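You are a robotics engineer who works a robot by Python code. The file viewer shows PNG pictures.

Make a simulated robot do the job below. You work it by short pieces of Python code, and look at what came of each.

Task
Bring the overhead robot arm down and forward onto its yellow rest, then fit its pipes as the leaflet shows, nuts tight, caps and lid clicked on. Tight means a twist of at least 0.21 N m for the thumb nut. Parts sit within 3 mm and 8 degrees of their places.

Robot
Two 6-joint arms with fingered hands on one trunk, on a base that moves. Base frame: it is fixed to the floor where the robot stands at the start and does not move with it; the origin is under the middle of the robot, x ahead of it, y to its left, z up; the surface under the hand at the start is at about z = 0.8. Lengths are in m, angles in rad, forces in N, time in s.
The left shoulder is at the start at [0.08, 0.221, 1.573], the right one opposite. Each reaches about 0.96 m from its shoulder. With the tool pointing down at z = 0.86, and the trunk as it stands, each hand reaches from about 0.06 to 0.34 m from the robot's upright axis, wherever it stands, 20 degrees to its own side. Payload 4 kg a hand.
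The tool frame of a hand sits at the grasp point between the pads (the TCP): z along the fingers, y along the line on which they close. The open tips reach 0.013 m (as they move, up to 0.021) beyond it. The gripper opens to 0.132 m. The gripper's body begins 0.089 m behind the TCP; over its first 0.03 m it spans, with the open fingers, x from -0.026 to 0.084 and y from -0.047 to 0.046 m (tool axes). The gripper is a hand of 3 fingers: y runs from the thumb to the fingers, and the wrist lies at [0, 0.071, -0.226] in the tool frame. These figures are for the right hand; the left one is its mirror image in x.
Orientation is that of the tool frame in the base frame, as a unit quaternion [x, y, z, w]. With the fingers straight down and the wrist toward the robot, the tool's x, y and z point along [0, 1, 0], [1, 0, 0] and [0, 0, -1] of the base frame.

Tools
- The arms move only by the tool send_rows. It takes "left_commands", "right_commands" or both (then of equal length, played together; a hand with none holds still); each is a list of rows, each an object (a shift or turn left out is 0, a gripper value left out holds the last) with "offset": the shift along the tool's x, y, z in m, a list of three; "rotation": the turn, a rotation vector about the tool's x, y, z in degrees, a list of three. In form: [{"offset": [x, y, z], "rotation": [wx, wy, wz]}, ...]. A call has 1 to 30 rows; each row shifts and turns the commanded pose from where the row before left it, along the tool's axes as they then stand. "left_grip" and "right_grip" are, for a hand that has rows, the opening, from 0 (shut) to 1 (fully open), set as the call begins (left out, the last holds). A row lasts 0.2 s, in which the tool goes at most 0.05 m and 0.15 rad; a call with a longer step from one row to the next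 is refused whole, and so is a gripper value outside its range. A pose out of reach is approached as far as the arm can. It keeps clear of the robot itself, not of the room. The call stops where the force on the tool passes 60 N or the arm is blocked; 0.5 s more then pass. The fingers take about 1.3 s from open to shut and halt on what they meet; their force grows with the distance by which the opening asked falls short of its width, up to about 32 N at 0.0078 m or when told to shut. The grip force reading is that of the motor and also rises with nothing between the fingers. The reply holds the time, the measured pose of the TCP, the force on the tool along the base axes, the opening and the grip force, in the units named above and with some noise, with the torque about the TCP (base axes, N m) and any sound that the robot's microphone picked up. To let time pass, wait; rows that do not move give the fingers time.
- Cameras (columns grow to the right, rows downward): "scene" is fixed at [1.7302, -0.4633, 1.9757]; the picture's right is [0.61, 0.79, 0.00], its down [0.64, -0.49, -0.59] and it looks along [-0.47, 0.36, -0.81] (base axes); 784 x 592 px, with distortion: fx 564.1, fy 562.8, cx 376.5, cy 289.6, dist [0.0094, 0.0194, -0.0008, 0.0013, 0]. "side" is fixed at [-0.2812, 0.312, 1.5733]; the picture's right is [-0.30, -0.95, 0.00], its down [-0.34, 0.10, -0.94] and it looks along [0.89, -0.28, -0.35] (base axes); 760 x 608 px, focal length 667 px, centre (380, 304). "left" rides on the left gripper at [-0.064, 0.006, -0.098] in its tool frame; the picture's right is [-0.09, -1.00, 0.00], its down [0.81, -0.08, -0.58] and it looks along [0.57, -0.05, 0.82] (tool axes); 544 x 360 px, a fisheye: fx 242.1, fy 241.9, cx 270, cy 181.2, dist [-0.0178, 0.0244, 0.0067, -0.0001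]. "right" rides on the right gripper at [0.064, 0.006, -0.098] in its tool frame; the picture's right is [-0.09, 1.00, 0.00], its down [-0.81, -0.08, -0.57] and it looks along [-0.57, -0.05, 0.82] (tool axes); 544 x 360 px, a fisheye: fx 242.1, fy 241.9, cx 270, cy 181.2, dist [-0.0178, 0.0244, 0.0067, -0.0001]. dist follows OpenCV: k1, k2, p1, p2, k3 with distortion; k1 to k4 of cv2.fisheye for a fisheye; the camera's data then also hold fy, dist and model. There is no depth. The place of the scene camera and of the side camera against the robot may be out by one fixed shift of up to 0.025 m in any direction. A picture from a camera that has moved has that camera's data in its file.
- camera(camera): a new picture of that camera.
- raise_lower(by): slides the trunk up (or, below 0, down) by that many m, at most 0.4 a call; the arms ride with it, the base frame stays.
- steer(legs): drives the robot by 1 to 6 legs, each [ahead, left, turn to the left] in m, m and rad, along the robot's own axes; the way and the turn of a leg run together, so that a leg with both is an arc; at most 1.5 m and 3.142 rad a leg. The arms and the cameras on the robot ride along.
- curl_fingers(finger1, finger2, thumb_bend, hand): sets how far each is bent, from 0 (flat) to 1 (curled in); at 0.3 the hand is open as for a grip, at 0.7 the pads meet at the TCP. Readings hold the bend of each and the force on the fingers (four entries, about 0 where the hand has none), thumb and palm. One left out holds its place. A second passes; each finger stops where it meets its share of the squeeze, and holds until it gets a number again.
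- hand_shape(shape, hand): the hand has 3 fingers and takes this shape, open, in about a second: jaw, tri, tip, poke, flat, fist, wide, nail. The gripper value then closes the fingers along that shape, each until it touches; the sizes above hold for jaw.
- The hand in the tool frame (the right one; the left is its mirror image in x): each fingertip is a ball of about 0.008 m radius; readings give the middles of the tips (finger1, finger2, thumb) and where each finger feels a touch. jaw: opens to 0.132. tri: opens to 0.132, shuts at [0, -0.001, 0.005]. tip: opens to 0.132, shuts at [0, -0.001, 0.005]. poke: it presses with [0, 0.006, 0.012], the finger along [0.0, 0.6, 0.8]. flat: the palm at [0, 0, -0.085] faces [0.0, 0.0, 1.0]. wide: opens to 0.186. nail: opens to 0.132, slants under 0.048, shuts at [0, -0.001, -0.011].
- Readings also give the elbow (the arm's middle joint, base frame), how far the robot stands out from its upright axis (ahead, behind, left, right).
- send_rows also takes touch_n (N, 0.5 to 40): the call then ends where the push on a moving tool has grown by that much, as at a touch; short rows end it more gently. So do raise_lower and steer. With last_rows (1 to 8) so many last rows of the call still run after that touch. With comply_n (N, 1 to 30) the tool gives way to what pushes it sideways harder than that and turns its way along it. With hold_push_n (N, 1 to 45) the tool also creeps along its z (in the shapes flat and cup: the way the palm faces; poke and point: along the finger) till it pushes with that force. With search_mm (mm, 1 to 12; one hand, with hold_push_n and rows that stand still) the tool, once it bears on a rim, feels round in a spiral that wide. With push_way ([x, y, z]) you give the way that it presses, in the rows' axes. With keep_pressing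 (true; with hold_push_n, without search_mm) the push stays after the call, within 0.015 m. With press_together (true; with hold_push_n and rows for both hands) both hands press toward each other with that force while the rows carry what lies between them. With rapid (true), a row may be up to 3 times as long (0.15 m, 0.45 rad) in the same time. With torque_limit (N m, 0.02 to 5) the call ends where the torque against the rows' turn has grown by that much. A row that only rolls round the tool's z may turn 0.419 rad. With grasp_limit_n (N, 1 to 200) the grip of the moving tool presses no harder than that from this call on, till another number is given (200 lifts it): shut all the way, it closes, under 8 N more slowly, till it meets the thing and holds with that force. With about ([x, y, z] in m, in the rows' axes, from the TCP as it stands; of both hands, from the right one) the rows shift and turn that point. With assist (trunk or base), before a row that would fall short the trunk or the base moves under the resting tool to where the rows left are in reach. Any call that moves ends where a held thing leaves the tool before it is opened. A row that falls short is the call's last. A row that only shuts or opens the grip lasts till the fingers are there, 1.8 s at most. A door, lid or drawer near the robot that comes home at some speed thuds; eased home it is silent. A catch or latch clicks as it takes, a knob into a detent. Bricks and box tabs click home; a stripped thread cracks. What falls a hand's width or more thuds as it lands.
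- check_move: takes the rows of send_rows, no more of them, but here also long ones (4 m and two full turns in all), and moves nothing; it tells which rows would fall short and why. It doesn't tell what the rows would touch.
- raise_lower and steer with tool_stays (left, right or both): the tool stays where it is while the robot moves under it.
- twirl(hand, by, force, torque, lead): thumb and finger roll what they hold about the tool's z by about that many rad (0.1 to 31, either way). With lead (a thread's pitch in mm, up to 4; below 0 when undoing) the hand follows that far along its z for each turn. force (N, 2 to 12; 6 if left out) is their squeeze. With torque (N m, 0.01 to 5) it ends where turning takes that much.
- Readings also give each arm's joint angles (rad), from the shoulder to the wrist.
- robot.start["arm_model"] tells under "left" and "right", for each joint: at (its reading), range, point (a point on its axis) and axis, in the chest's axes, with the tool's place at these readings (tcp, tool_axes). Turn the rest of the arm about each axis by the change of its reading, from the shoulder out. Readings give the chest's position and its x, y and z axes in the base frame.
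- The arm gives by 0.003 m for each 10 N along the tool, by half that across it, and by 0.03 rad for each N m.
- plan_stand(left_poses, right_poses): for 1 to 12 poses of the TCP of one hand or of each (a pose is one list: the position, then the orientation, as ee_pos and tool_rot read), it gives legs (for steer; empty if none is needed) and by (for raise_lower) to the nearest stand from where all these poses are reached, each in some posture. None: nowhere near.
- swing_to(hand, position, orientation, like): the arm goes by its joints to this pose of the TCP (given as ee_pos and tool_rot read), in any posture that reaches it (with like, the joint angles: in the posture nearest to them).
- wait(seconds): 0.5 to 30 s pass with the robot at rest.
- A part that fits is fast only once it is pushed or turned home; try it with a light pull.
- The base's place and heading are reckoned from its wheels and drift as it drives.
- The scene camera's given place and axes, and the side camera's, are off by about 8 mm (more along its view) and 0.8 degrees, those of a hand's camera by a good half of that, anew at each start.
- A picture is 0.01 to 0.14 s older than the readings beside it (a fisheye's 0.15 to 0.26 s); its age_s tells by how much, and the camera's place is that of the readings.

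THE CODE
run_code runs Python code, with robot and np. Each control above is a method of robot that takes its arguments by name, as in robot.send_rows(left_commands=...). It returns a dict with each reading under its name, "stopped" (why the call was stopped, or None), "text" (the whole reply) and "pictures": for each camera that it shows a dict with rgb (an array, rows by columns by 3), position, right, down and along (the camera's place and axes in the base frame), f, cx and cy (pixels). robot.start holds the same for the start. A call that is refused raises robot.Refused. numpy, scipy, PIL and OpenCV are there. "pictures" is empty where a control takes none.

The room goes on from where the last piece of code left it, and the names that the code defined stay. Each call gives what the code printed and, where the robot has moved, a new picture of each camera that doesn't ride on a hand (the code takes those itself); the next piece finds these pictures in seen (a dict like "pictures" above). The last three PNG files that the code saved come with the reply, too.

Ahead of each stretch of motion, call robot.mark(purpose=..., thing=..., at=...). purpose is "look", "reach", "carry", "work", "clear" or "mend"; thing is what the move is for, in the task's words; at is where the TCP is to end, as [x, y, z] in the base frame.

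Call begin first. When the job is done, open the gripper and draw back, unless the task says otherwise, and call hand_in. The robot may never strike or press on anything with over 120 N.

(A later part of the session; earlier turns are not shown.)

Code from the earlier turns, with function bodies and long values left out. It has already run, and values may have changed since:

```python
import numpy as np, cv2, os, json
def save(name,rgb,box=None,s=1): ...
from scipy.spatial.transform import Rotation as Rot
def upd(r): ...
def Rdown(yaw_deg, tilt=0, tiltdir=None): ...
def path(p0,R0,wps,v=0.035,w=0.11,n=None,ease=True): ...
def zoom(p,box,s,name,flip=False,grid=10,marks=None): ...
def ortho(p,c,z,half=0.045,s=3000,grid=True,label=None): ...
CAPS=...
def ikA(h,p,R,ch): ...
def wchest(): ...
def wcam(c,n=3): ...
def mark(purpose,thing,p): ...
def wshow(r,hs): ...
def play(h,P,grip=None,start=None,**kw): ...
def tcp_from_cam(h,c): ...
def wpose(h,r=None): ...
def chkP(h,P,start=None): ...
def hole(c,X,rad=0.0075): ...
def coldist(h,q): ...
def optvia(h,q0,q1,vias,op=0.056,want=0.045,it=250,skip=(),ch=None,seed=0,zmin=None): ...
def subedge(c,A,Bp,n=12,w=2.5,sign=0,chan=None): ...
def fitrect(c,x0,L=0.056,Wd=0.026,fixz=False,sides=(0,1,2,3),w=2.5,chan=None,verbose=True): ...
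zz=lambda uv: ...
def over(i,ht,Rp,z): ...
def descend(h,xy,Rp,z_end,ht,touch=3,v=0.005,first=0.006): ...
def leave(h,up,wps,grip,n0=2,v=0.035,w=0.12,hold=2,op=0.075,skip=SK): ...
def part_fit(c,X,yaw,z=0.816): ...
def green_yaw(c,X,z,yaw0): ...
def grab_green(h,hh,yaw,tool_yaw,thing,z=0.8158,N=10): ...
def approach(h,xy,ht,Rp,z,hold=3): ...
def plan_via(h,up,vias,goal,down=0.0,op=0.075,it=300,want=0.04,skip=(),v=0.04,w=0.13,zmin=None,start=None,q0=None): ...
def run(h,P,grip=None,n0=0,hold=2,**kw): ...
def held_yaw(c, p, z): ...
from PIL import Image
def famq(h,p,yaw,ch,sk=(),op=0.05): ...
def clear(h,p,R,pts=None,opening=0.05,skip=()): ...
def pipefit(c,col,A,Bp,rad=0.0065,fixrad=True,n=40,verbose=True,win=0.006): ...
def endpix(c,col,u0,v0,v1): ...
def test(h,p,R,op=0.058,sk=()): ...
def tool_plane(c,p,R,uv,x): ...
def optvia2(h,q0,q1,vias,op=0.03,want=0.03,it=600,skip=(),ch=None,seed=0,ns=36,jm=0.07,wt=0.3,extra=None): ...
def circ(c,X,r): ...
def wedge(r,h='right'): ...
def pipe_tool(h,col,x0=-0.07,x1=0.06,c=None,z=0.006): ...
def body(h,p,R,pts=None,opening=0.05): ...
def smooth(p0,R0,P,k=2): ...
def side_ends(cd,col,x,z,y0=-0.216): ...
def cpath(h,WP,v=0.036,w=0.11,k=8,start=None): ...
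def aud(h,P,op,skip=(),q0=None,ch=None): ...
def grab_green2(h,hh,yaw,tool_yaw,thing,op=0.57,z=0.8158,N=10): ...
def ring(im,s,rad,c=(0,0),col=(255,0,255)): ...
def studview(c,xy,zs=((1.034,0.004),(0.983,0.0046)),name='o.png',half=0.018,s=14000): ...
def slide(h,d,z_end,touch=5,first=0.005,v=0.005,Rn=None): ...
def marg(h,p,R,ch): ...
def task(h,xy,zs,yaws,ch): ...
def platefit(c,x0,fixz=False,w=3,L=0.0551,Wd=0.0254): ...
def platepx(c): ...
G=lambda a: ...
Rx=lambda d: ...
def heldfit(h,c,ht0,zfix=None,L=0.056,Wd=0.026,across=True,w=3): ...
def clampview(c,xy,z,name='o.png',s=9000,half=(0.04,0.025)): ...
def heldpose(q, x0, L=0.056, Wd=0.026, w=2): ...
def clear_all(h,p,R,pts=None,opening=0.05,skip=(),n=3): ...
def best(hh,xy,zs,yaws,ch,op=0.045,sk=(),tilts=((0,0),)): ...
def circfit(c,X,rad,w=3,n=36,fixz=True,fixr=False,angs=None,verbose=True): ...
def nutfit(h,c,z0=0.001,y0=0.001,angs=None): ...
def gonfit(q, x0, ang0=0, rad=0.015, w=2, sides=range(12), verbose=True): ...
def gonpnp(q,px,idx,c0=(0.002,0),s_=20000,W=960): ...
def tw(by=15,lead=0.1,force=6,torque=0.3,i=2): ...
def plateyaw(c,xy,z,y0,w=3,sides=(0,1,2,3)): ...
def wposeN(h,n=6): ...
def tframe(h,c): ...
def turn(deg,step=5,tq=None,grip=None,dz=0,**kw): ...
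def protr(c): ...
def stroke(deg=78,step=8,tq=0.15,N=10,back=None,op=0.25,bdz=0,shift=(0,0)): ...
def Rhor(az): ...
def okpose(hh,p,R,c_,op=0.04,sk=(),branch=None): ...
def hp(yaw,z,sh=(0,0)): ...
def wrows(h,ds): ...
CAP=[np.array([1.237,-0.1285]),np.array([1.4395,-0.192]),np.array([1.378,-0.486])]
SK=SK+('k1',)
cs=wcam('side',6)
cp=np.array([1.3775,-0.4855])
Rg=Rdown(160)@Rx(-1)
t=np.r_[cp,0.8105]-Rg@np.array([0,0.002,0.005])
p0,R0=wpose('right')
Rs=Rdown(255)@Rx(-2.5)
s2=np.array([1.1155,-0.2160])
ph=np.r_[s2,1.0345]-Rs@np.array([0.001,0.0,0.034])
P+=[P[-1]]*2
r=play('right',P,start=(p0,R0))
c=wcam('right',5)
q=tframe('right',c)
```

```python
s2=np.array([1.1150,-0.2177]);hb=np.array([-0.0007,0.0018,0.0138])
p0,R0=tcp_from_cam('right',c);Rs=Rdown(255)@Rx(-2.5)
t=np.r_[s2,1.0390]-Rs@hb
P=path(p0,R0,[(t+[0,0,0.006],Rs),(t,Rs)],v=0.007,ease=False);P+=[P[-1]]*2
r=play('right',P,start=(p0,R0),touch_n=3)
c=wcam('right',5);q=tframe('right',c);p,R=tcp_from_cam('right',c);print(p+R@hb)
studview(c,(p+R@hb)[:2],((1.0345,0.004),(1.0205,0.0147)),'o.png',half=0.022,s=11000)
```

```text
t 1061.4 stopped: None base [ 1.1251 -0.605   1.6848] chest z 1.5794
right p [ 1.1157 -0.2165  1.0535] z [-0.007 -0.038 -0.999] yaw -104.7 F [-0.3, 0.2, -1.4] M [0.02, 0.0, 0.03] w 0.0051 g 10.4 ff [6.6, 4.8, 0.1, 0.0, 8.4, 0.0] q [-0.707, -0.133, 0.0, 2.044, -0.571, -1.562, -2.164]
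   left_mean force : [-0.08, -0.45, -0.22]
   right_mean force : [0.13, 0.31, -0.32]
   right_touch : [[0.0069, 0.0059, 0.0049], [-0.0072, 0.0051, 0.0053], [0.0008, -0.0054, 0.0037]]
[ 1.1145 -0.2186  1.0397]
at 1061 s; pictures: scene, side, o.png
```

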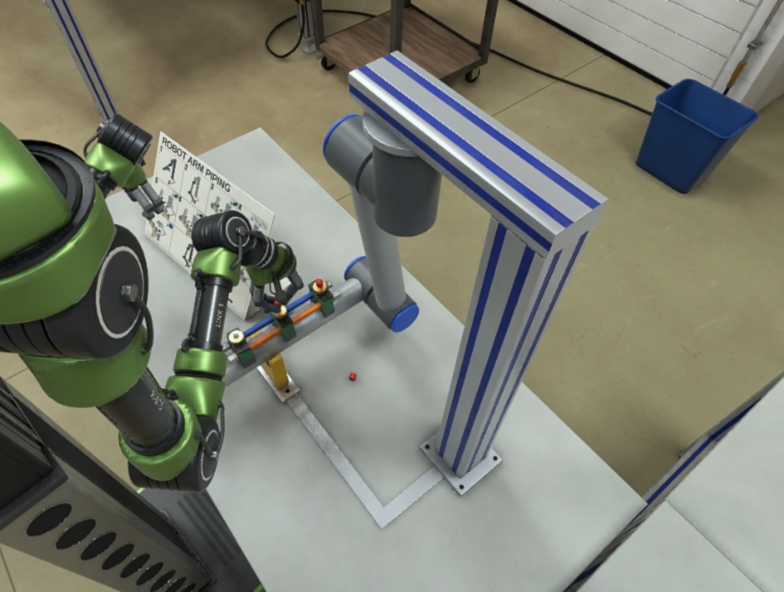

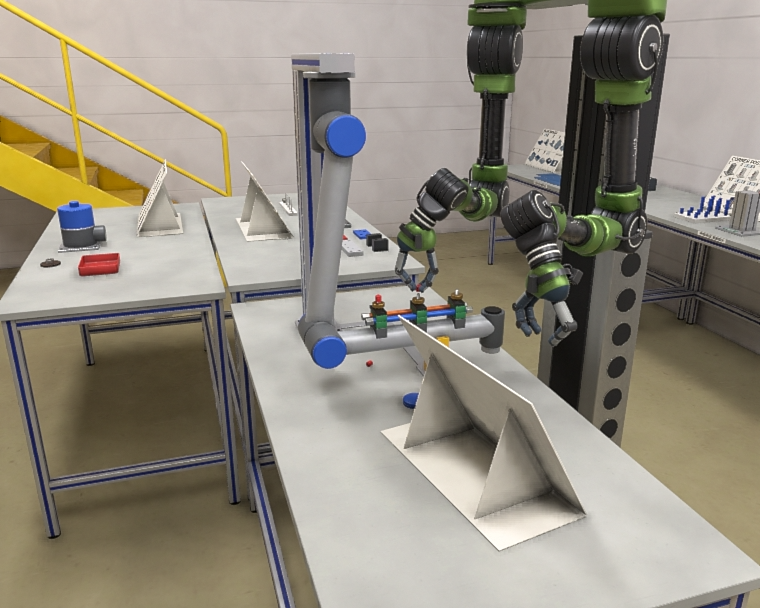

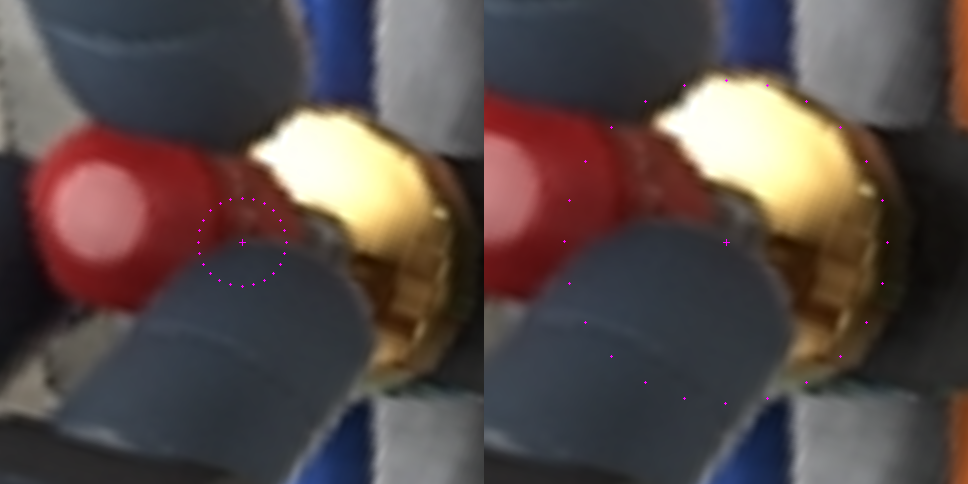

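```python
mark('work','red cap on the middle stud',(1.1155,-0.2155,1.037))
ds=[(-0.0003,0.0008,-0.0012),(0,0,-0.0016)]+[(0,0,-0.0018)]*8
r=upd(robot.send_rows(right_commands=wrows('right',ds),touch_n=3));wshow(r,['right'])
p,R=wpose('right');print(p+R@hb)
if (p+R@hb)[2]<1.0295:
    r=upd(robot.send_rows(right_commands=[{}]+wrows('right',[(0,0,-0.001)]*7),right_grip=0,grasp_limit_n=18,touch_n=12));wshow(r,['right'])
c=wcam('right',5);q=tframe('right',c);p,R=tcp_from_cam('right',c);print(p+R@hb,r['right_fingertips'])
studview(q,(0,0),((-0.0015,0.004),(0.0145,0.0075)),'t.png',half=0.026,s=9000)
cs=wcam('side',6);zoom(cs,(395,270,445,320),14,'b.png',grid=0)
```

```text
t 1063.2 stopped: stopped in row 6 (right hand): the force on the tool changed by as much as was asked; the commanded pose now lies on the row's line, as far along as the tool got base [ 1.125  -0.605   1.6848] chest z 1.5793
right p [ 1.1159 -0.2159  1.0476] z [-0.007 -0.04  -0.999] yaw -104.7 F [-0.6, -0.3, 0.8] M [0.02, 0.01, 0.02] w 0.0052 g 10.1 ff [7.1, 5.8, 0.0, 0.1, 8.8, 0.0] q [-0.705, -0.134, 0.0, 2.03, -0.569, -1.548, -2.157]
   right_touch : [[0.0067, 0.0058, 0.0059], [-0.0075, 0.0047, 0.005], [0.0008, -0.0045, 0.0041]]
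   stopped in row 6 (right hand) : the force on the tool changed by as much as was asked; the commanded pose now lies on the row's line, as far along as the tool got
[ 1.1147 -0.218   1.0339]
[ 1.1147 -0.218   1.0339] [[0.0115, 0.0087, 0.0057], [-0.0121, 0.0085, 0.0052], [0.0001, -0.011, 0.003]]
at 1063 s; pictures: scene, side, t.png, b.png
```

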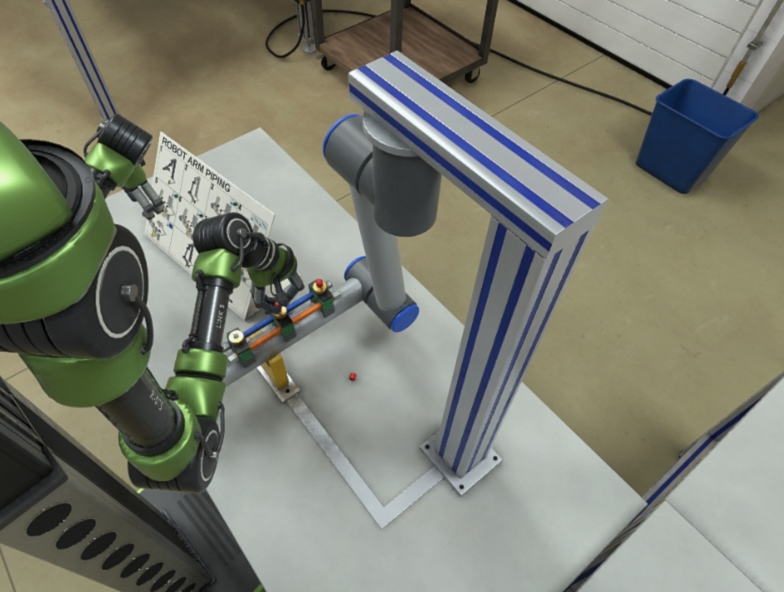

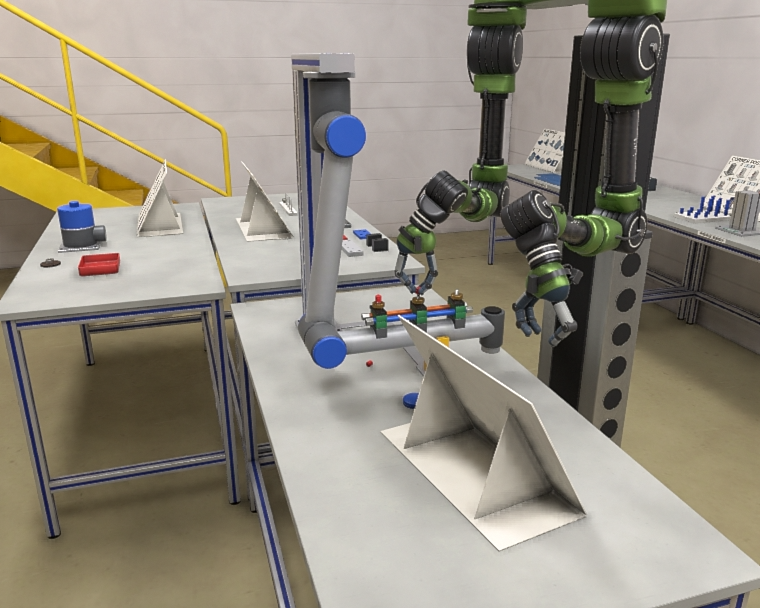

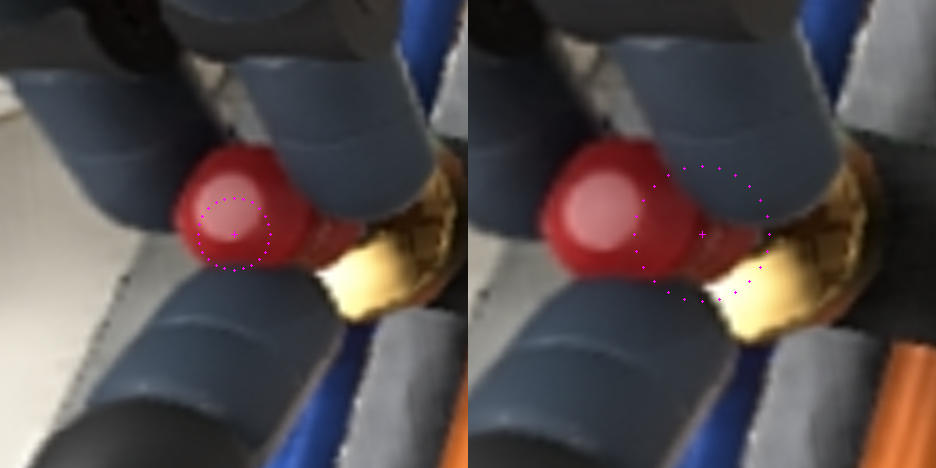

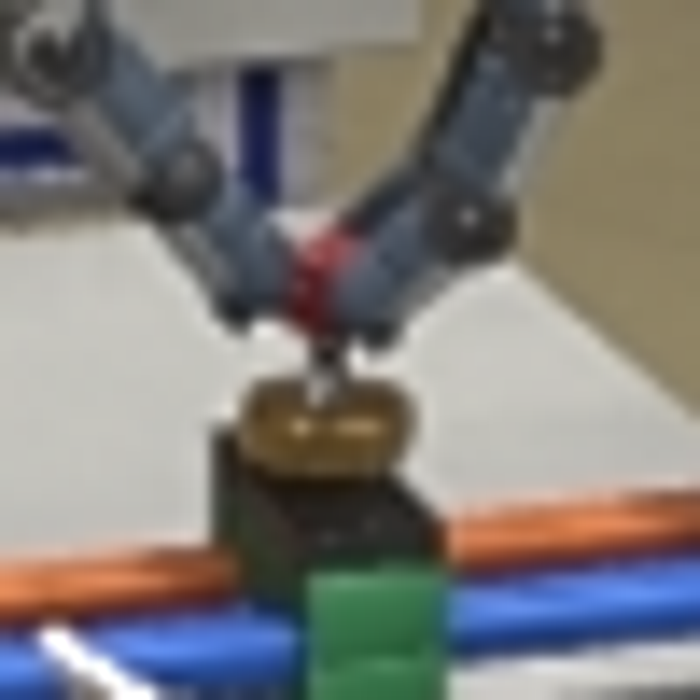

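```python
c=wcam('right',10);p,R=tcp_from_cam('right',c);m=p+R@hb
print(m)
im1=ring(ring(ortho(c,m[:2],m[2],0.022,16000,grid=False),16000,0.0074),16000,0.004)
im2=ring(ring(ortho(c,m[:2],m[2]-0.0135,0.022,16000,grid=False),16000,0.0146),16000,0.0046)
g=lambda im:(255*(im/255.)**0.65).astype(np.uint8)
Image.fromarray(np.hstack([g(im1),g(im2)])).save('o.png')
```

```text
[ 1.1147 -0.218   1.0339]
at 1063 s; pictures: o.png
```

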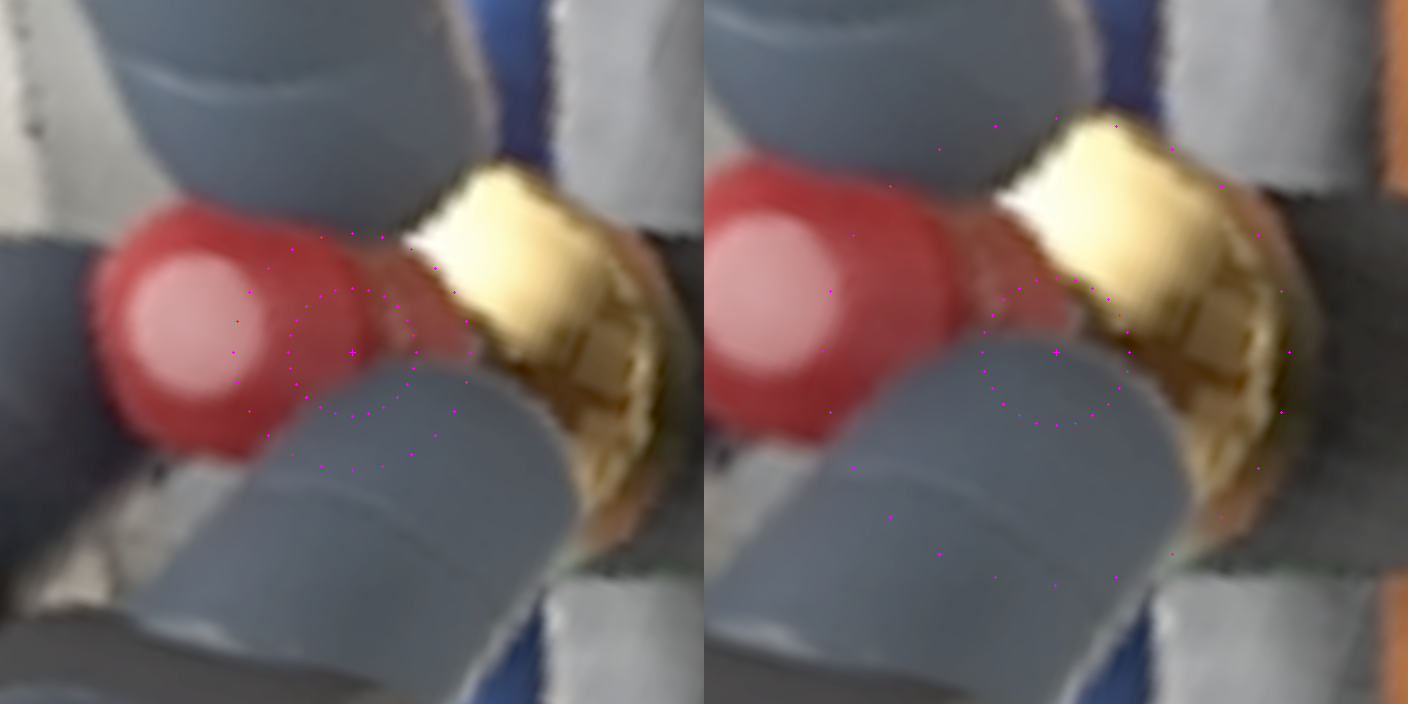

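```python
ds=[(-0.0003,0.0005,0.0005),(-0.0003,0.0005,0),(0,0,-0.001)]+[(0,0,-0.0016)]*7
r=upd(robot.send_rows(right_commands=wrows('right',ds),touch_n=3));wshow(r,['right'])
p,R=wpose('right');print(p+R@hb)
if (p+R@hb)[2]<1.0295:
    r=upd(robot.send_rows(right_commands=[{}]+wrows('right',[(0,0,-0.001)]*7),right_grip=0,grasp_limit_n=18,touch_n=12));wshow(r,['right'])
c=wcam('right',8);p,R=tcp_from_cam('right',c);m=p+R@hb;print(m)
im1=ring(ring(ortho(c,m[:2],m[2],0.022,16000,grid=False),16000,0.0074),16000,0.004)
im2=ring(ring(ortho(c,m[:2],1.0204,0.022,16000,grid=False),16000,0.0146),16000,0.0046)
Image.fromarray(np.hstack([g(im1),g(im2)])).save('o.png')
```

```text
t 1065.7 stopped: stopped in row 10 (right hand): the force on the tool changed by as much as was asked; the commanded pose now lies on the row's line, as far along as the tool got base [ 1.125  -0.605   1.6848] chest z 1.5794
right p [ 1.1156 -0.2145  1.0396] z [-0.007 -0.04  -0.999] yaw -104.6 F [-1.7, -0.8, 1.5] M [-0.03, 0.01, -0.01] w 0.0053 g 9.8 ff [7.0, 6.8, 0.0, 0.0, 8.0, 0.0] q [-0.703, -0.133, 0.0, 2.007, -0.569, -1.529, -2.147]
   right_touch : [[0.0069, 0.0071, 0.0048], [-0.0073, 0.0065, 0.005], [0.0015, -0.0036, 0.0032]]
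   stopped in row 10 (right hand) : the force on the tool changed by as much as was asked; the commanded pose now lies on the row's line, as far along as the tool got
[ 1.1144 -0.2166  1.0259]
t 1067.6 stopped: None base [ 1.1251 -0.605   1.6848] chest z 1.5795
right p [ 1.1147 -0.2128  1.0362] z [-0.009 -0.036 -0.999] yaw -104.7 F [0.1, 2.4, 9.7] M [-0.02, 0.05, -0.01] w 0.0058 g 17.8 ff [12.9, 15.7, 0.0, 0.1, 18.8, 0.0] q [-0.705, -0.136, 0.0, 2.0, -0.571, -1.517, -2.138]
   right_touch : [[0.0072, 0.0069, 0.0041], [-0.0072, 0.0059, 0.0041], [-0.0002, -0.0027, 0.0027]]
   heard : snap
[ 1.1135 -0.2149  1.0225]
at 1068 s; pictures: scene, side, o.png
```

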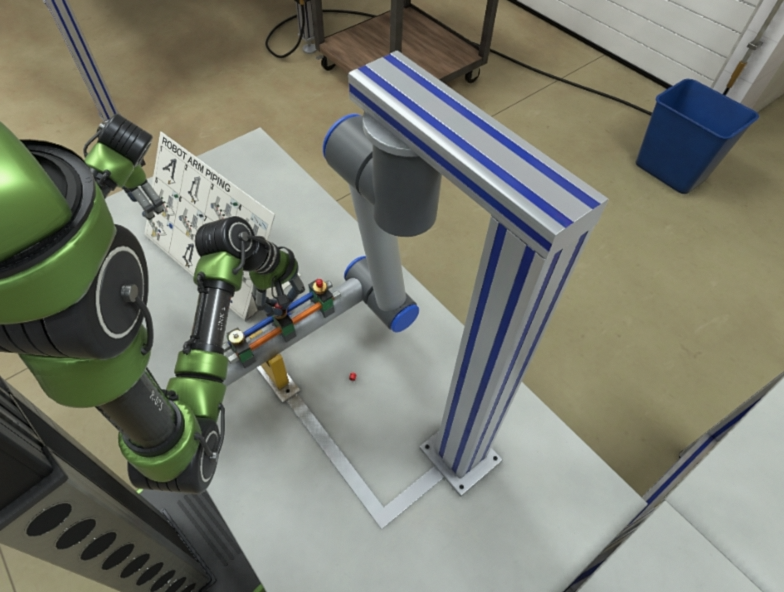

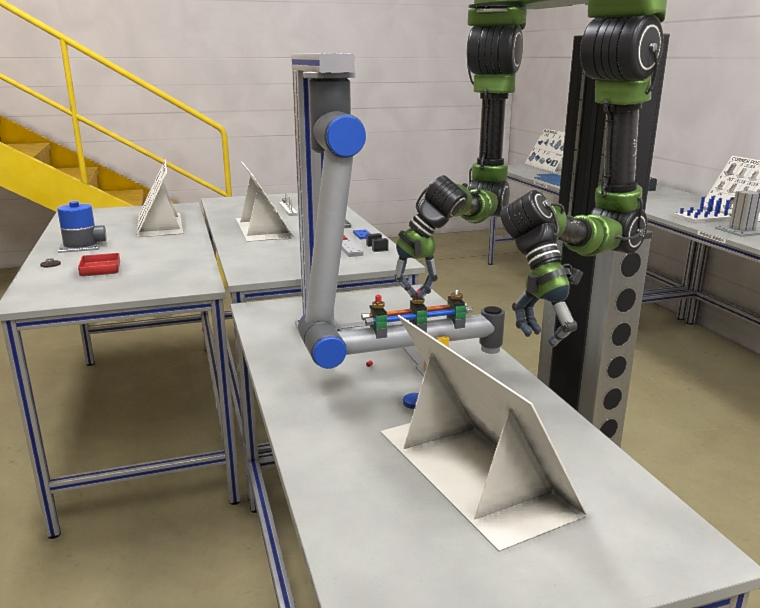

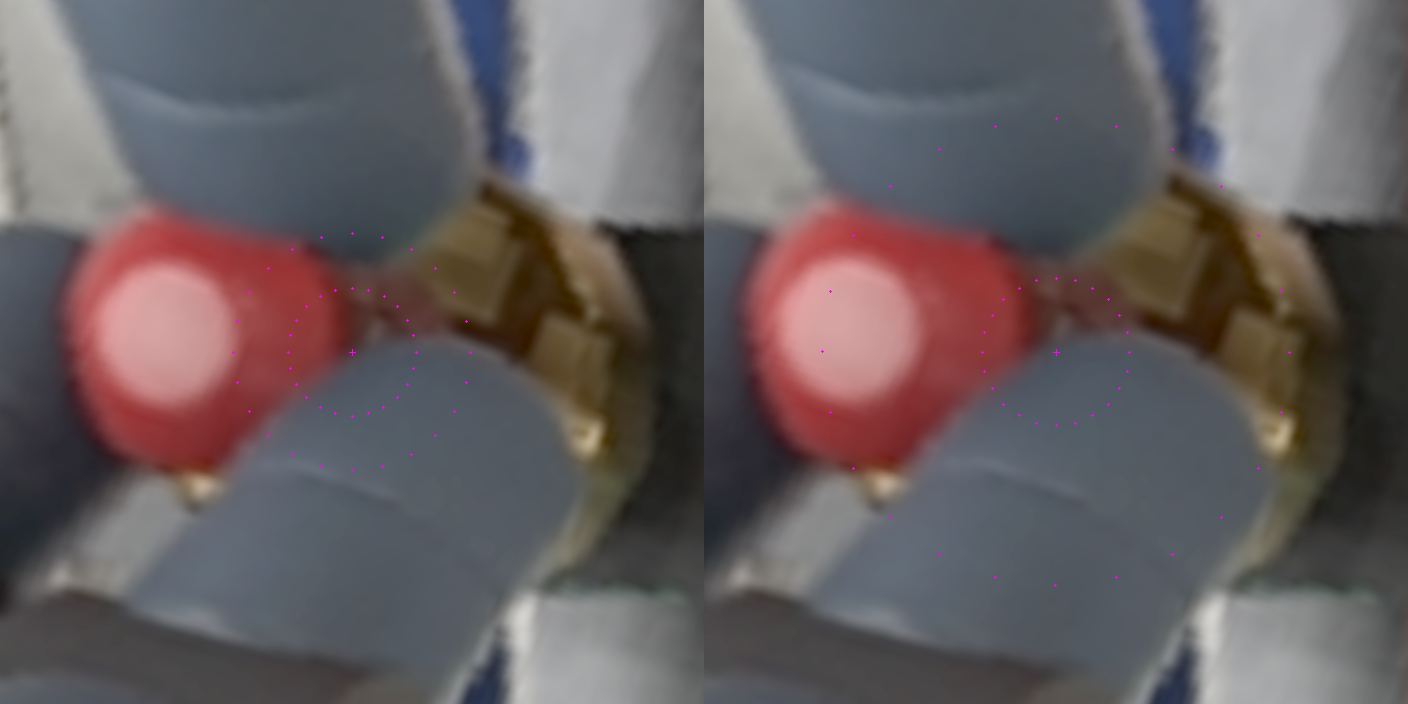

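```python
r=upd(robot.send_rows(right_commands=wrows('right',[(0,0.00025,0.00125)]*5+[(0,0,0)]*3)));wshow(r,['right'])
c=wcam('right',8);save('a.png',c['rgb'],s=2)
Image.fromarray(ortho(c,(1.237,-0.1285),0.808,0.03,12000)).save('c.png')
sc=wcam('scene',10);Image.fromarray(ortho(sc,(1.237,-0.1285),0.808,0.03,8000)).save('b.png')
```

```text
t 1069.3 stopped: None base [ 1.1251 -0.6051  1.6848] chest z 1.5793
right p [ 1.1145 -0.2125  1.0377] z [-0.006 -0.039 -0.999] yaw -104.6 F [-1.0, -0.2, -3.8] M [-0.04, 0.01, 0.04] w 0.005 g 17.9 ff [13.9, 16.0, 0.0, 0.0, 15.2, 0.0] q [-0.703, -0.133, 0.0, 2.002, -0.569, -1.524, -2.145]
   left_mean force : [0.24, -0.13, -0.16]
   right_mean force : [-1.16, -0.42, -2.64]
   right_touch : [[0.0072, 0.0072, 0.0055], [-0.0066, 0.0055, 0.0052], [0.0001, -0.0032, 0.0029]]
at 1069 s; pictures: scene, side, a.png, c.png, b.png
```

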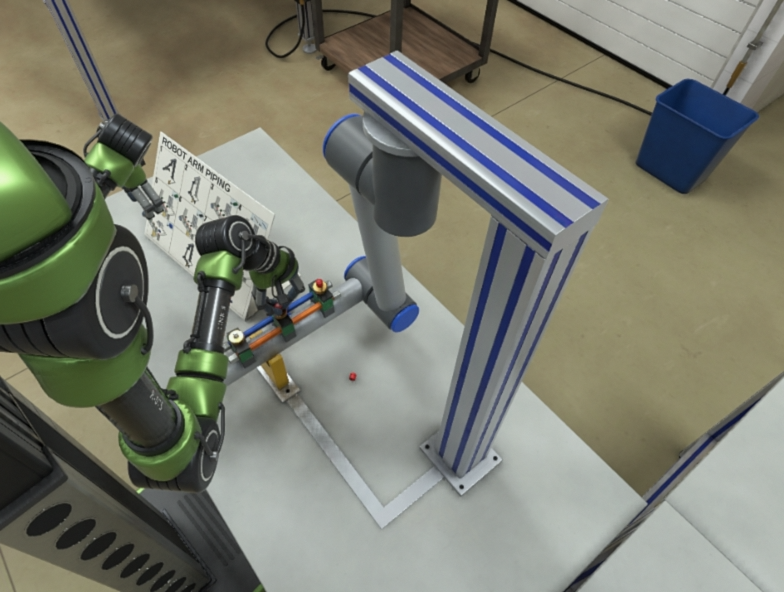

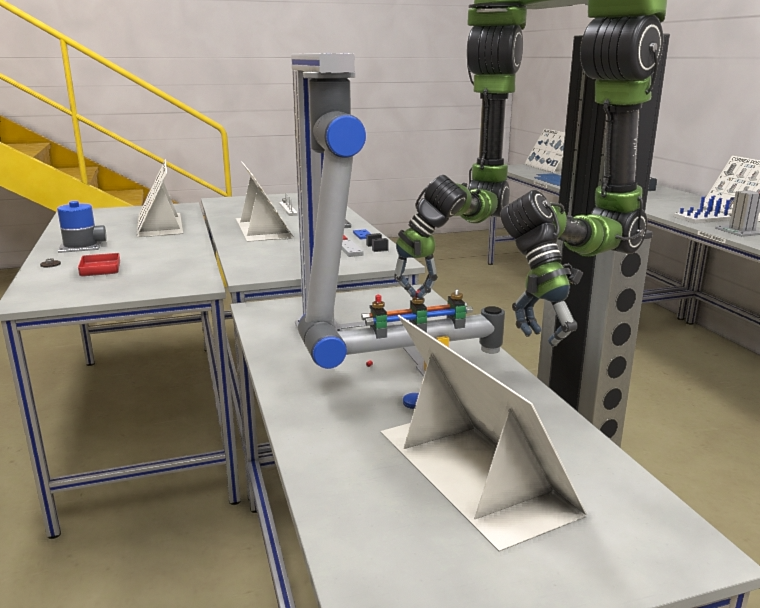

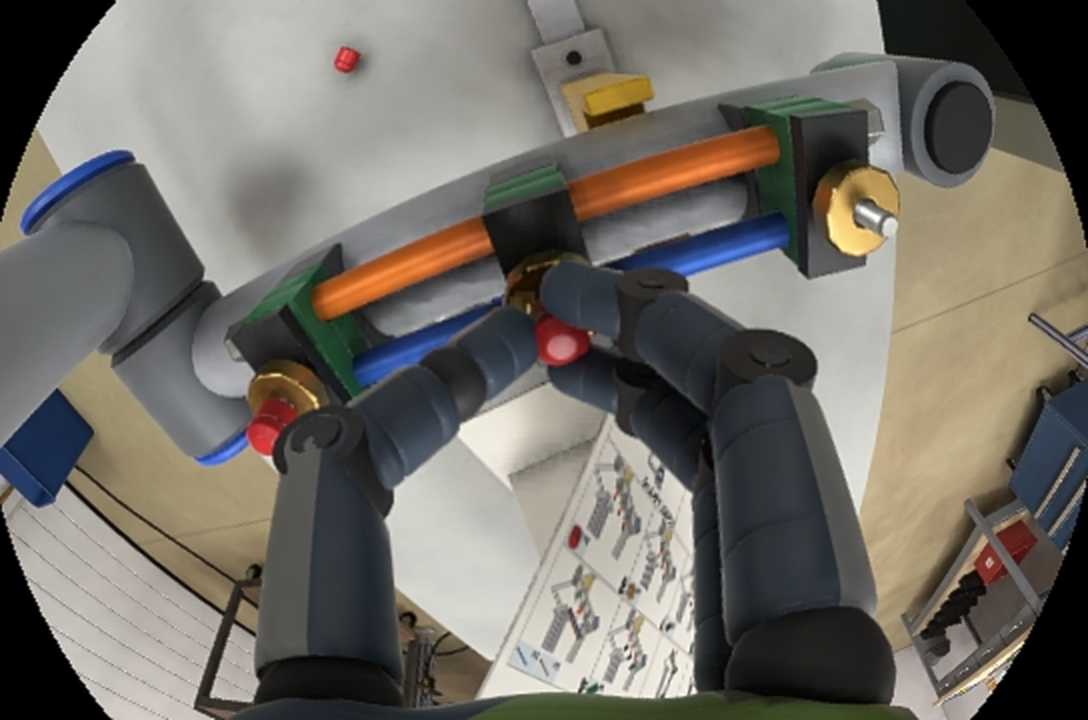

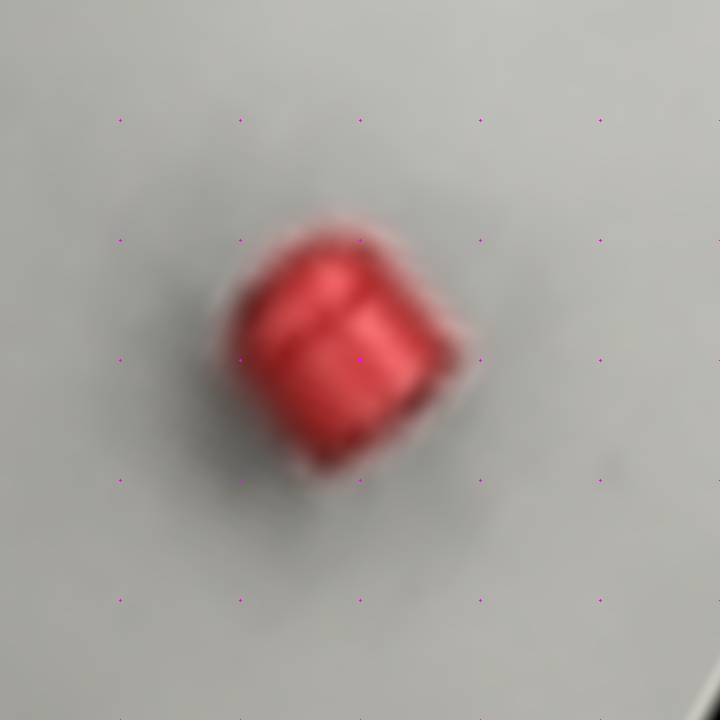

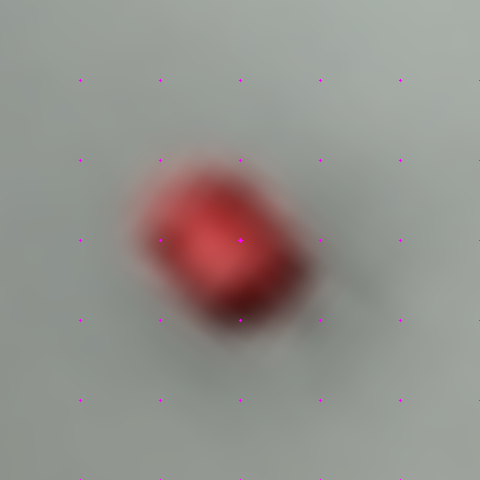

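```python
CAPS['k2']=(np.array([1.115,-0.217,1.028]),np.array([1.115,-0.217,1.034]),0.008);SK=SK+('k2',)
for k in ('c1','u1','p1','orange','s1'): print(k,CAPS[k])
Rz=lambda d:Rot.from_euler('z',d,degrees=True).as_matrix()
ch=wchest();cp=np.array([1.2355,-0.128])
def info(p,R,op=0.03,sk=()):
    out=[]
    for q,mg,pts in ikA('right',np.array(p,float),R,ch):
        out.append((q.round(2).tolist(),round(mg,2),round(coldist('right',q),3),clear('right',np.array(p,float),R,pts,op,sk)))
    return out
for y in (57,67,77,190,197,205,212,222): 
    print(y)
    for o in info(np.r_[cp,0.815],Rdown(y)): print('   ',o)
```

```text
c1 ((1.095, np.float64(-0.1158), 0.97), (1.135, np.float64(-0.1158), 0.97), 0.016)
u1 (array([ 1.098, -0.116,  0.987]), array([ 1.132, -0.116,  0.987]), 0.014)
p1 (array([ 1.098, -0.116,  0.995]), array([ 1.132, -0.116,  0.995]), 0.014)
orange ((1.1315, -0.353, 0.984), (1.1315, -0.079, 0.984), 0.007)
s1 ((1.115, np.float64(-0.117), 0.95), (1.115, np.float64(-0.117), 1.031), 0.004)
57
    ([-0.03, 0.32, 0.0, 0.76, -2.7, 1.64, -2.52], np.float64(0.16), np.float64(0.311), (0.017, 'wrist-upper'))
    ([-0.03, 0.32, 0.0, 0.76, 0.44, -1.64, 0.62], np.float64(0.37), np.float64(0.311), (0.017, 'wrist-upper'))
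67
    ([-0.05, 0.35, 0.0, 0.7, -2.79, 1.67, -2.65], np.float64(0.07), np.float64(0.32), (0.005, 'wrist-upper'))
    ([-0.05, 0.35, 0.0, 0.7, 0.35, -1.67, 0.49], np.float64(0.34), np.float64(0.32), (0.005, 'wrist-upper'))
77
    ([-0.07, 0.38, 0.0, 0.66, 0.27, -1.69, 0.36], np.float64(0.31), np.float64(0.328), (-0.006, 'wrist-upper'))
190
    ([-0.33, 0.18, 0.0, 0.96, 2.46, 1.4, 2.04], np.float64(0.4), np.float64(0.25), (-0.004, 'wrist-n1'))
    ([-0.33, 0.18, 0.0, 0.96, -0.68, -1.4, -1.1], np.float64(0.6), np.float64(0.25), (-0.004, 'wrist-n1'))
197
    ([-0.33, 0.15, 0.0, 1.0, 2.43, 1.34, 1.95], np.float64(0.43), np.float64(0.241), (0.001, 'wrist-n1'))
    ([-0.33, 0.15, 0.0, 1.0, -0.71, -1.34, -1.19], np.float64(0.66), np.float64(0.241), (0.001, 'wrist-n1'))
205
    ([-0.33, 0.12, 0.0, 1.04, 2.4, 1.27, 1.85], np.float64(0.46), np.float64(0.231), (0.009, 'wrist-n1'))
    ([-0.33, 0.12, 0.0, 1.04, -0.74, -1.27, -1.29], np.float64(0.74), np.float64(0.231), (0.009, 'wrist-n1'))
212
    ([-0.33, 0.09, 0.0, 1.07, 2.39, 1.19, 1.76], np.float64(0.48), np.float64(0.223), (0.016, 'wrist-n1'))
    ([-0.33, 0.09, 0.0, 1.07, -0.75, -1.19, -1.39], np.float64(0.81), np.float64(0.223), (0.016, 'wrist-n1'))
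222
    ([-0.32, 0.06, 0.0, 1.12, 2.37, 1.08, 1.62], np.float64(0.49), np.float64(0.213), (0.017, 'wrist-p2'))
    ([-0.32, 0.06, 0.0, 1.12, -0.77, -1.08, -1.53], np.float64(0.92), np.float64(0.213), (0.017, 'wrist-p2'))
at 1069 s; pictures: none, as the robot has not moved
```

```python
th=25
def pinch(var):
    s=np.radians(th)
    if var==1: a=np.array([np.cos(s),-np.sin(s),0]);M=np.array([0.006,-0.0005,0.0047])
    else: a=np.array([-np.cos(s),-np.sin(s),0]);M=np.array([-0.006,-0.0005,0.0047])
    return a,M
def frame(a,zt):
    zt=np.array(zt,float);zt=zt-a*(a@zt);zt/=np.linalg.norm(zt);return np.c_[a,np.cross(zt,a),zt]
def capaxis(var,lean):
    a,M=pinch(var);l=np.radians(lean);return a*np.cos(l)-np.array([0,0,1.])*np.sin(l),M
def Rpick(var,azc,lean):
    a,M=capaxis(var,lean);aw=np.array([np.cos(np.radians(azc)),np.sin(np.radians(azc)),0])
    return frame(aw,[0,0,-1])@frame(a,[0,0,1]).T
def Rplace(a,az):
    return frame(np.array([0,0,-1.]),[np.cos(np.radians(az)),np.sin(np.radians(az)),0])@frame(a,[0,0,1]).T
s3=np.array([1.115,-0.317])
for var in (1,2):
    a,M=capaxis(var,6);R=Rpick(var,312,6);p=np.r_[cp,0.810]-R@M
    print('var',var,'pick z',R[:,2].round(2),[o for o in info(p,R) if o[0][5]<0])
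    for az in range(90,230,15):
        R=Rplace(a,az);p=np.r_[s3,1.035]-R@M
        print('  ',az,[(o[0],float(o[1]),float(o[2]),o[3]) for o in info(p,R,0.012,('s3','n3','p3','u3'))])
```

```text
var 1 pick z [-0.07  0.08 -0.99] [([-0.31, 0.09, 0.0, 1.08, -0.7, -1.26, -1.16], np.float64(0.74), np.float64(0.224), (0.019, 'wrist-p1'))]
   90 [([1.52, -1.14, 0.0, 1.36, -0.82, 1.22, -1.0], 0.01, 0.129, (-0.013, 'cam-wr')), ([1.52, -1.14, 0.0, 1.36, 2.33, -1.22, 2.14], 0.01, 0.129, (-0.013, 'cam-wr'))]
   105 [([1.44, -1.11, 0.0, 1.49, -1.05, 1.17, -0.83], 0.04, 0.104, (-0.025, 'cam-wr')), ([1.44, -1.11, 0.0, 1.49, 2.09, -1.17, 2.31], 0.04, 0.104, (-0.025, 'cam-wr'))]
   120 [([-1.74, -0.45, 0.0, 1.58, 1.93, 1.84, -2.21], 0.12, 0.271, (-0.016, 'cam-wr')), ([-1.74, -0.45, 0.0, 1.58, -1.22, -1.84, 0.93], 0.12, 0.271, (-0.016, 'cam-wr')), ([1.4, -1.05, 0.0, 1.58, -1.32, 1.2, -0.64], 0.1, 0.092, (-0.016, 'cam-wr')), ([1.4, -1.05, 0.0, 1.58, 1.82, -1.2, 2.5], 0.1, 0.092, (-0.016, 'cam-wr'))]
   135 [([-1.68, -0.59, 0.0, 1.65, 1.77, 1.54, -2.22], 0.19, 0.309, (0.005, 'cam-wr')), ([-1.68, -0.59, 0.0, 1.65, -1.37, -1.54, 0.93], 0.19, 0.309, (0.005, 'cam-wr')), ([1.46, -0.97, 0.0, 1.65, -1.64, 1.38, -0.47], 0.18, 0.115, (0.005, 'cam-wr')), ([1.46, -0.97, 0.0, 1.65, 1.5, -1.38, 2.67], 0.18, 0.115, (0.005, 'cam-wr'))]
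   150 [([-1.15, -0.7, 0.0, 1.68, 1.3, 0.87, -2.12], 0.45, 0.285, (0.028, 'cam-wr')), ([-1.15, -0.7, 0.0, 1.68, -1.84, -0.87, 1.02], 0.45, 0.285, (0.028, 'cam-wr'))]
   165 [([-0.07, -0.67, 0.0, 1.67, -1.0, 0.59, -0.35], 0.48, 0.098, (0.029, 'fing-orange')), ([-0.07, -0.67, 0.0, 1.67, 2.14, -0.59, 2.79], 0.21, 0.098, (0.029, 'fing-orange'))]
   180 [([0.21, -0.54, 0.0, 1.63, -1.49, 1.01, -0.04], 0.61, 0.051, (0.021, 'fing-orange'))]
   195 [([0.22, -0.4, 0.0, 1.55, -1.64, 1.25, 0.03], 0.75, 0.071, (0.015, 'fing-orange'))]
   210 [([0.16, -0.25, 0.0, 1.45, -1.73, 1.44, 0.05], 0.56, 0.118, (0.012, 'fing-orange'))]
   225 [([0.07, -0.1, 0.0, 1.31, -1.79, 1.61, 0.03], 0.4, 0.168, (0.002, 'fing-p2'))]
var 2 pick z [-0.07  0.08 -0.99] [([-0.03, 0.28, 0.0, 0.83, 0.39, -1.65, 0.43], np.float64(0.36), np.float64(0.296), (0.016, 'cam-fore'))]
   90 [([-1.74, -0.45, 0.0, 1.58, 1.6, 1.17, -0.01], 0.12, 0.271, (0.005, 'hand-wr')), ([1.4, -1.05, 0.0, 1.58, -1.97, 1.58, 1.66], 0.1, 0.092, (0.005, 'hand-wr')), ([1.4, -1.05, 0.0, 1.58, 1.17, -1.58, -1.48], 0.1, 0.092, (0.005, 'hand-wr'))]
   105 [([-1.68, -0.59, 0.0, 1.65, 1.4, 0.89, 0.1], 0.19, 0.309, (0.009, 'hand-wr')), ([1.46, -0.97, 0.0, 1.65, -2.24, 1.81, 1.69], 0.18, 0.114, (0.009, 'hand-wr')), ([1.46, -0.97, 0.0, 1.65, 0.91, -1.81, -1.45], 0.18, 0.114, (0.009, 'hand-wr'))]
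   120 [([-1.16, -0.7, 0.0, 1.68, 0.27, 0.41, 0.94], 0.45, 0.285, (0.02, 'fing-blue'))]
   135 [([-0.07, -0.67, 0.0, 1.67, -1.56, 1.19, 2.2], 0.48, 0.099, (0.024, 'fing-blue')), ([-0.07, -0.67, 0.0, 1.67, 1.58, -1.19, -0.94], 0.48, 0.099, (0.024, 'fing-blue'))]
   150 [([0.21, -0.55, 0.0, 1.63, -1.84, 1.66, 2.22], 0.34, 0.051, (0.02, 'fing-orange')), ([0.21, -0.55, 0.0, 1.63, 1.3, -1.66, -0.92], 0.34, 0.051, (0.02, 'fing-orange'))]
   165 [([0.22, -0.4, 0.0, 1.55, -1.96, 1.92, 2.2], 0.09, 0.071, (0.019, 'fing-orange')), ([0.22, -0.4, 0.0, 1.55, 1.18, -1.92, -0.94], 0.09, 0.071, (0.019, 'fing-orange'))]
   180 []
   195 []
   210 []
   225 []
at 1069 s; pictures: none, as the robot has not moved
```

```python
uT=np.array([0.42,0.907,0.035]);uT/=np.linalg.norm(uT)
def capax(lean):
    a=np.cross(uT,[0,0,1.]);a/=np.linalg.norm(a);n=np.cross(a,uT);l=np.radians(lean)
    return a*np.cos(l)-n*np.sin(l), n*np.cos(l)+a*np.sin(l)   # cap axis (to mouth), world-down, both in tool frame
aT,dT=capax(7);MT=np.array([0.006,-0.0003,0.0045]);print(aT,dT)
def Rpk(azc):
    aw=np.array([np.cos(np.radians(azc)),np.sin(np.radians(azc)),0]);return frame(aw,[0,0,-1])@frame(aT,dT).T
p0,R0=wpose('right');Rg=Rpk(312);print(Rg)
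ph=np.r_[cp,0.845]-Rg@MT
P=[(p0+[0,0,-0.001],R0),(p0+[0,0,-0.0005],R0),(p0+[0,0,0.006],R0)]
P+=cpath('right',[(p0+[0.004,-0.001,0.028],254),((1.18,-0.195,1.065),240),((1.245,-0.15,0.97),Rpk(322)),(ph+[0.002,-0.002,0.04],Rg),(ph,Rg)],start=P[-1],v=0.035,k=8)
P+=[P[-1]]*2
aud('right',P,0.03,skip=('n2','p2','s2','u2','k2'));aud('right',P[5:],0.03);print(len(P),chkP('right',P,(p0,R0)))
print(info(np.r_[cp,0.809]-Rg@MT,Rg))
```

```text
[ 0.9025 -0.4132 -0.1218] [ 0.096  -0.0827  0.9919]
[[ 0.2918 -0.9504 -0.1075]
 [-0.9517 -0.2998  0.0671]
 [-0.096   0.0827 -0.9919]]
right 18 clear [33, 33, 40, 55, 61, 63, 65, 65, 64, 66, 66, 53, 38, 37, 36, 38, 38, 38] (0.033, 'fing-blue') ikerr 0.0001 jm 0.39 col 0.154 dq 0.15 qend [-0.29  0.04  0.    1.26 -0.64 -1.34 -1.27]
right 13 clear [29, 46, 55, 61, 66, 65, 53, 38, 37, 36, 38, 38, 38] (0.029, 'fing-k2') ikerr 0.0001 jm 0.39 col 0.154 dq 0.15 qend [-0.29  0.04  0.    1.26 -0.64 -1.34 -1.27]
18 True
[([-0.29, 0.09, 0.0, 1.09, 2.48, 1.24, 1.94], np.float64(0.38), np.float64(0.223), (0.024, 'wrist-p1')), ([-0.29, 0.09, 0.0, 1.09, -0.66, -1.24, -1.2], np.float64(0.77), np.float64(0.223), (0.024, 'wrist-p1'))]
at 1069 s; pictures: scene, side
```

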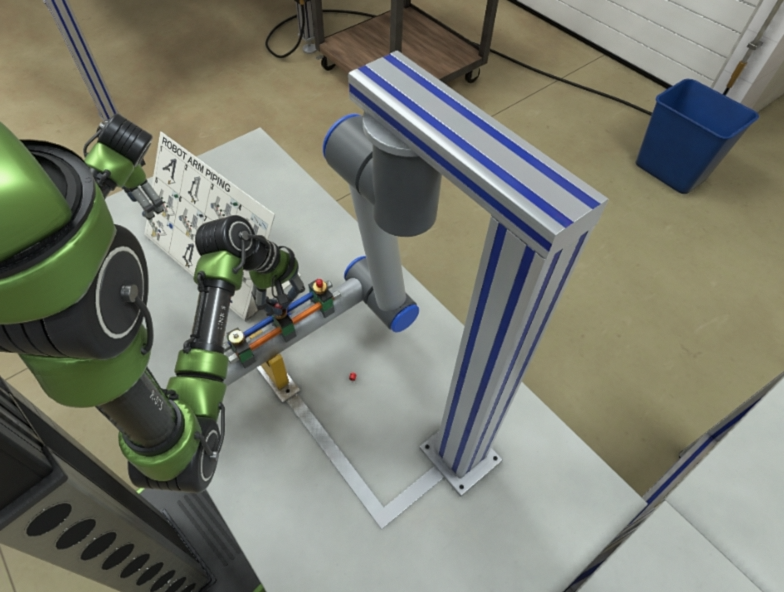

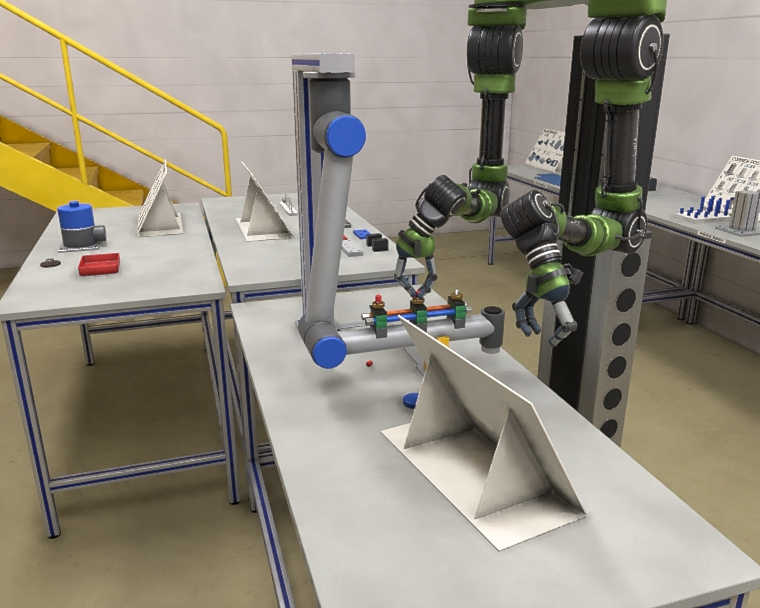

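```python
mark('mend','red cap lying on its side',np.r_[cp,0.814])
r=play('right',P,grip=0.2,start=(p0,R0))
c=wcam('right',8);save('a.png',c['rgb'],s=2);print(r['right_fingertips'])
Image.fromarray(ortho(c,cp,0.808,0.025,16000)).save('c.png')
cs=wcam('side',6);zoom(cs,(325,230,475,380),6,'b.png',grid=0)
```

```text
t 1073.7 stopped: None base [ 1.1251 -0.605   1.6848] chest z 1.5794
right p [ 1.235  -0.1232  0.8512] z [-0.11   0.066 -0.992] yaw -162.8 F [0.3, -0.1, -0.3] M [-0.02, 0.02, 0.0] w 0.026 g 0.1 ff [0.1, 0.0, 0.0, 0.0, 0.0, 0.0] q [-0.293, 0.019, 0.0, 1.293, -0.635, -1.347, -1.269]
   left_mean force : [-0.02, -0.03, 0.11]
   right_mean force : [-0.07, 0.19, -0.73]
[[0.013, 0.0216, 0.0053], [-0.0118, 0.0209, 0.0044], [0.0006, -0.0217, 0.0045]]
at 1074 s; pictures: scene, side, a.png, c.png, b.png
```

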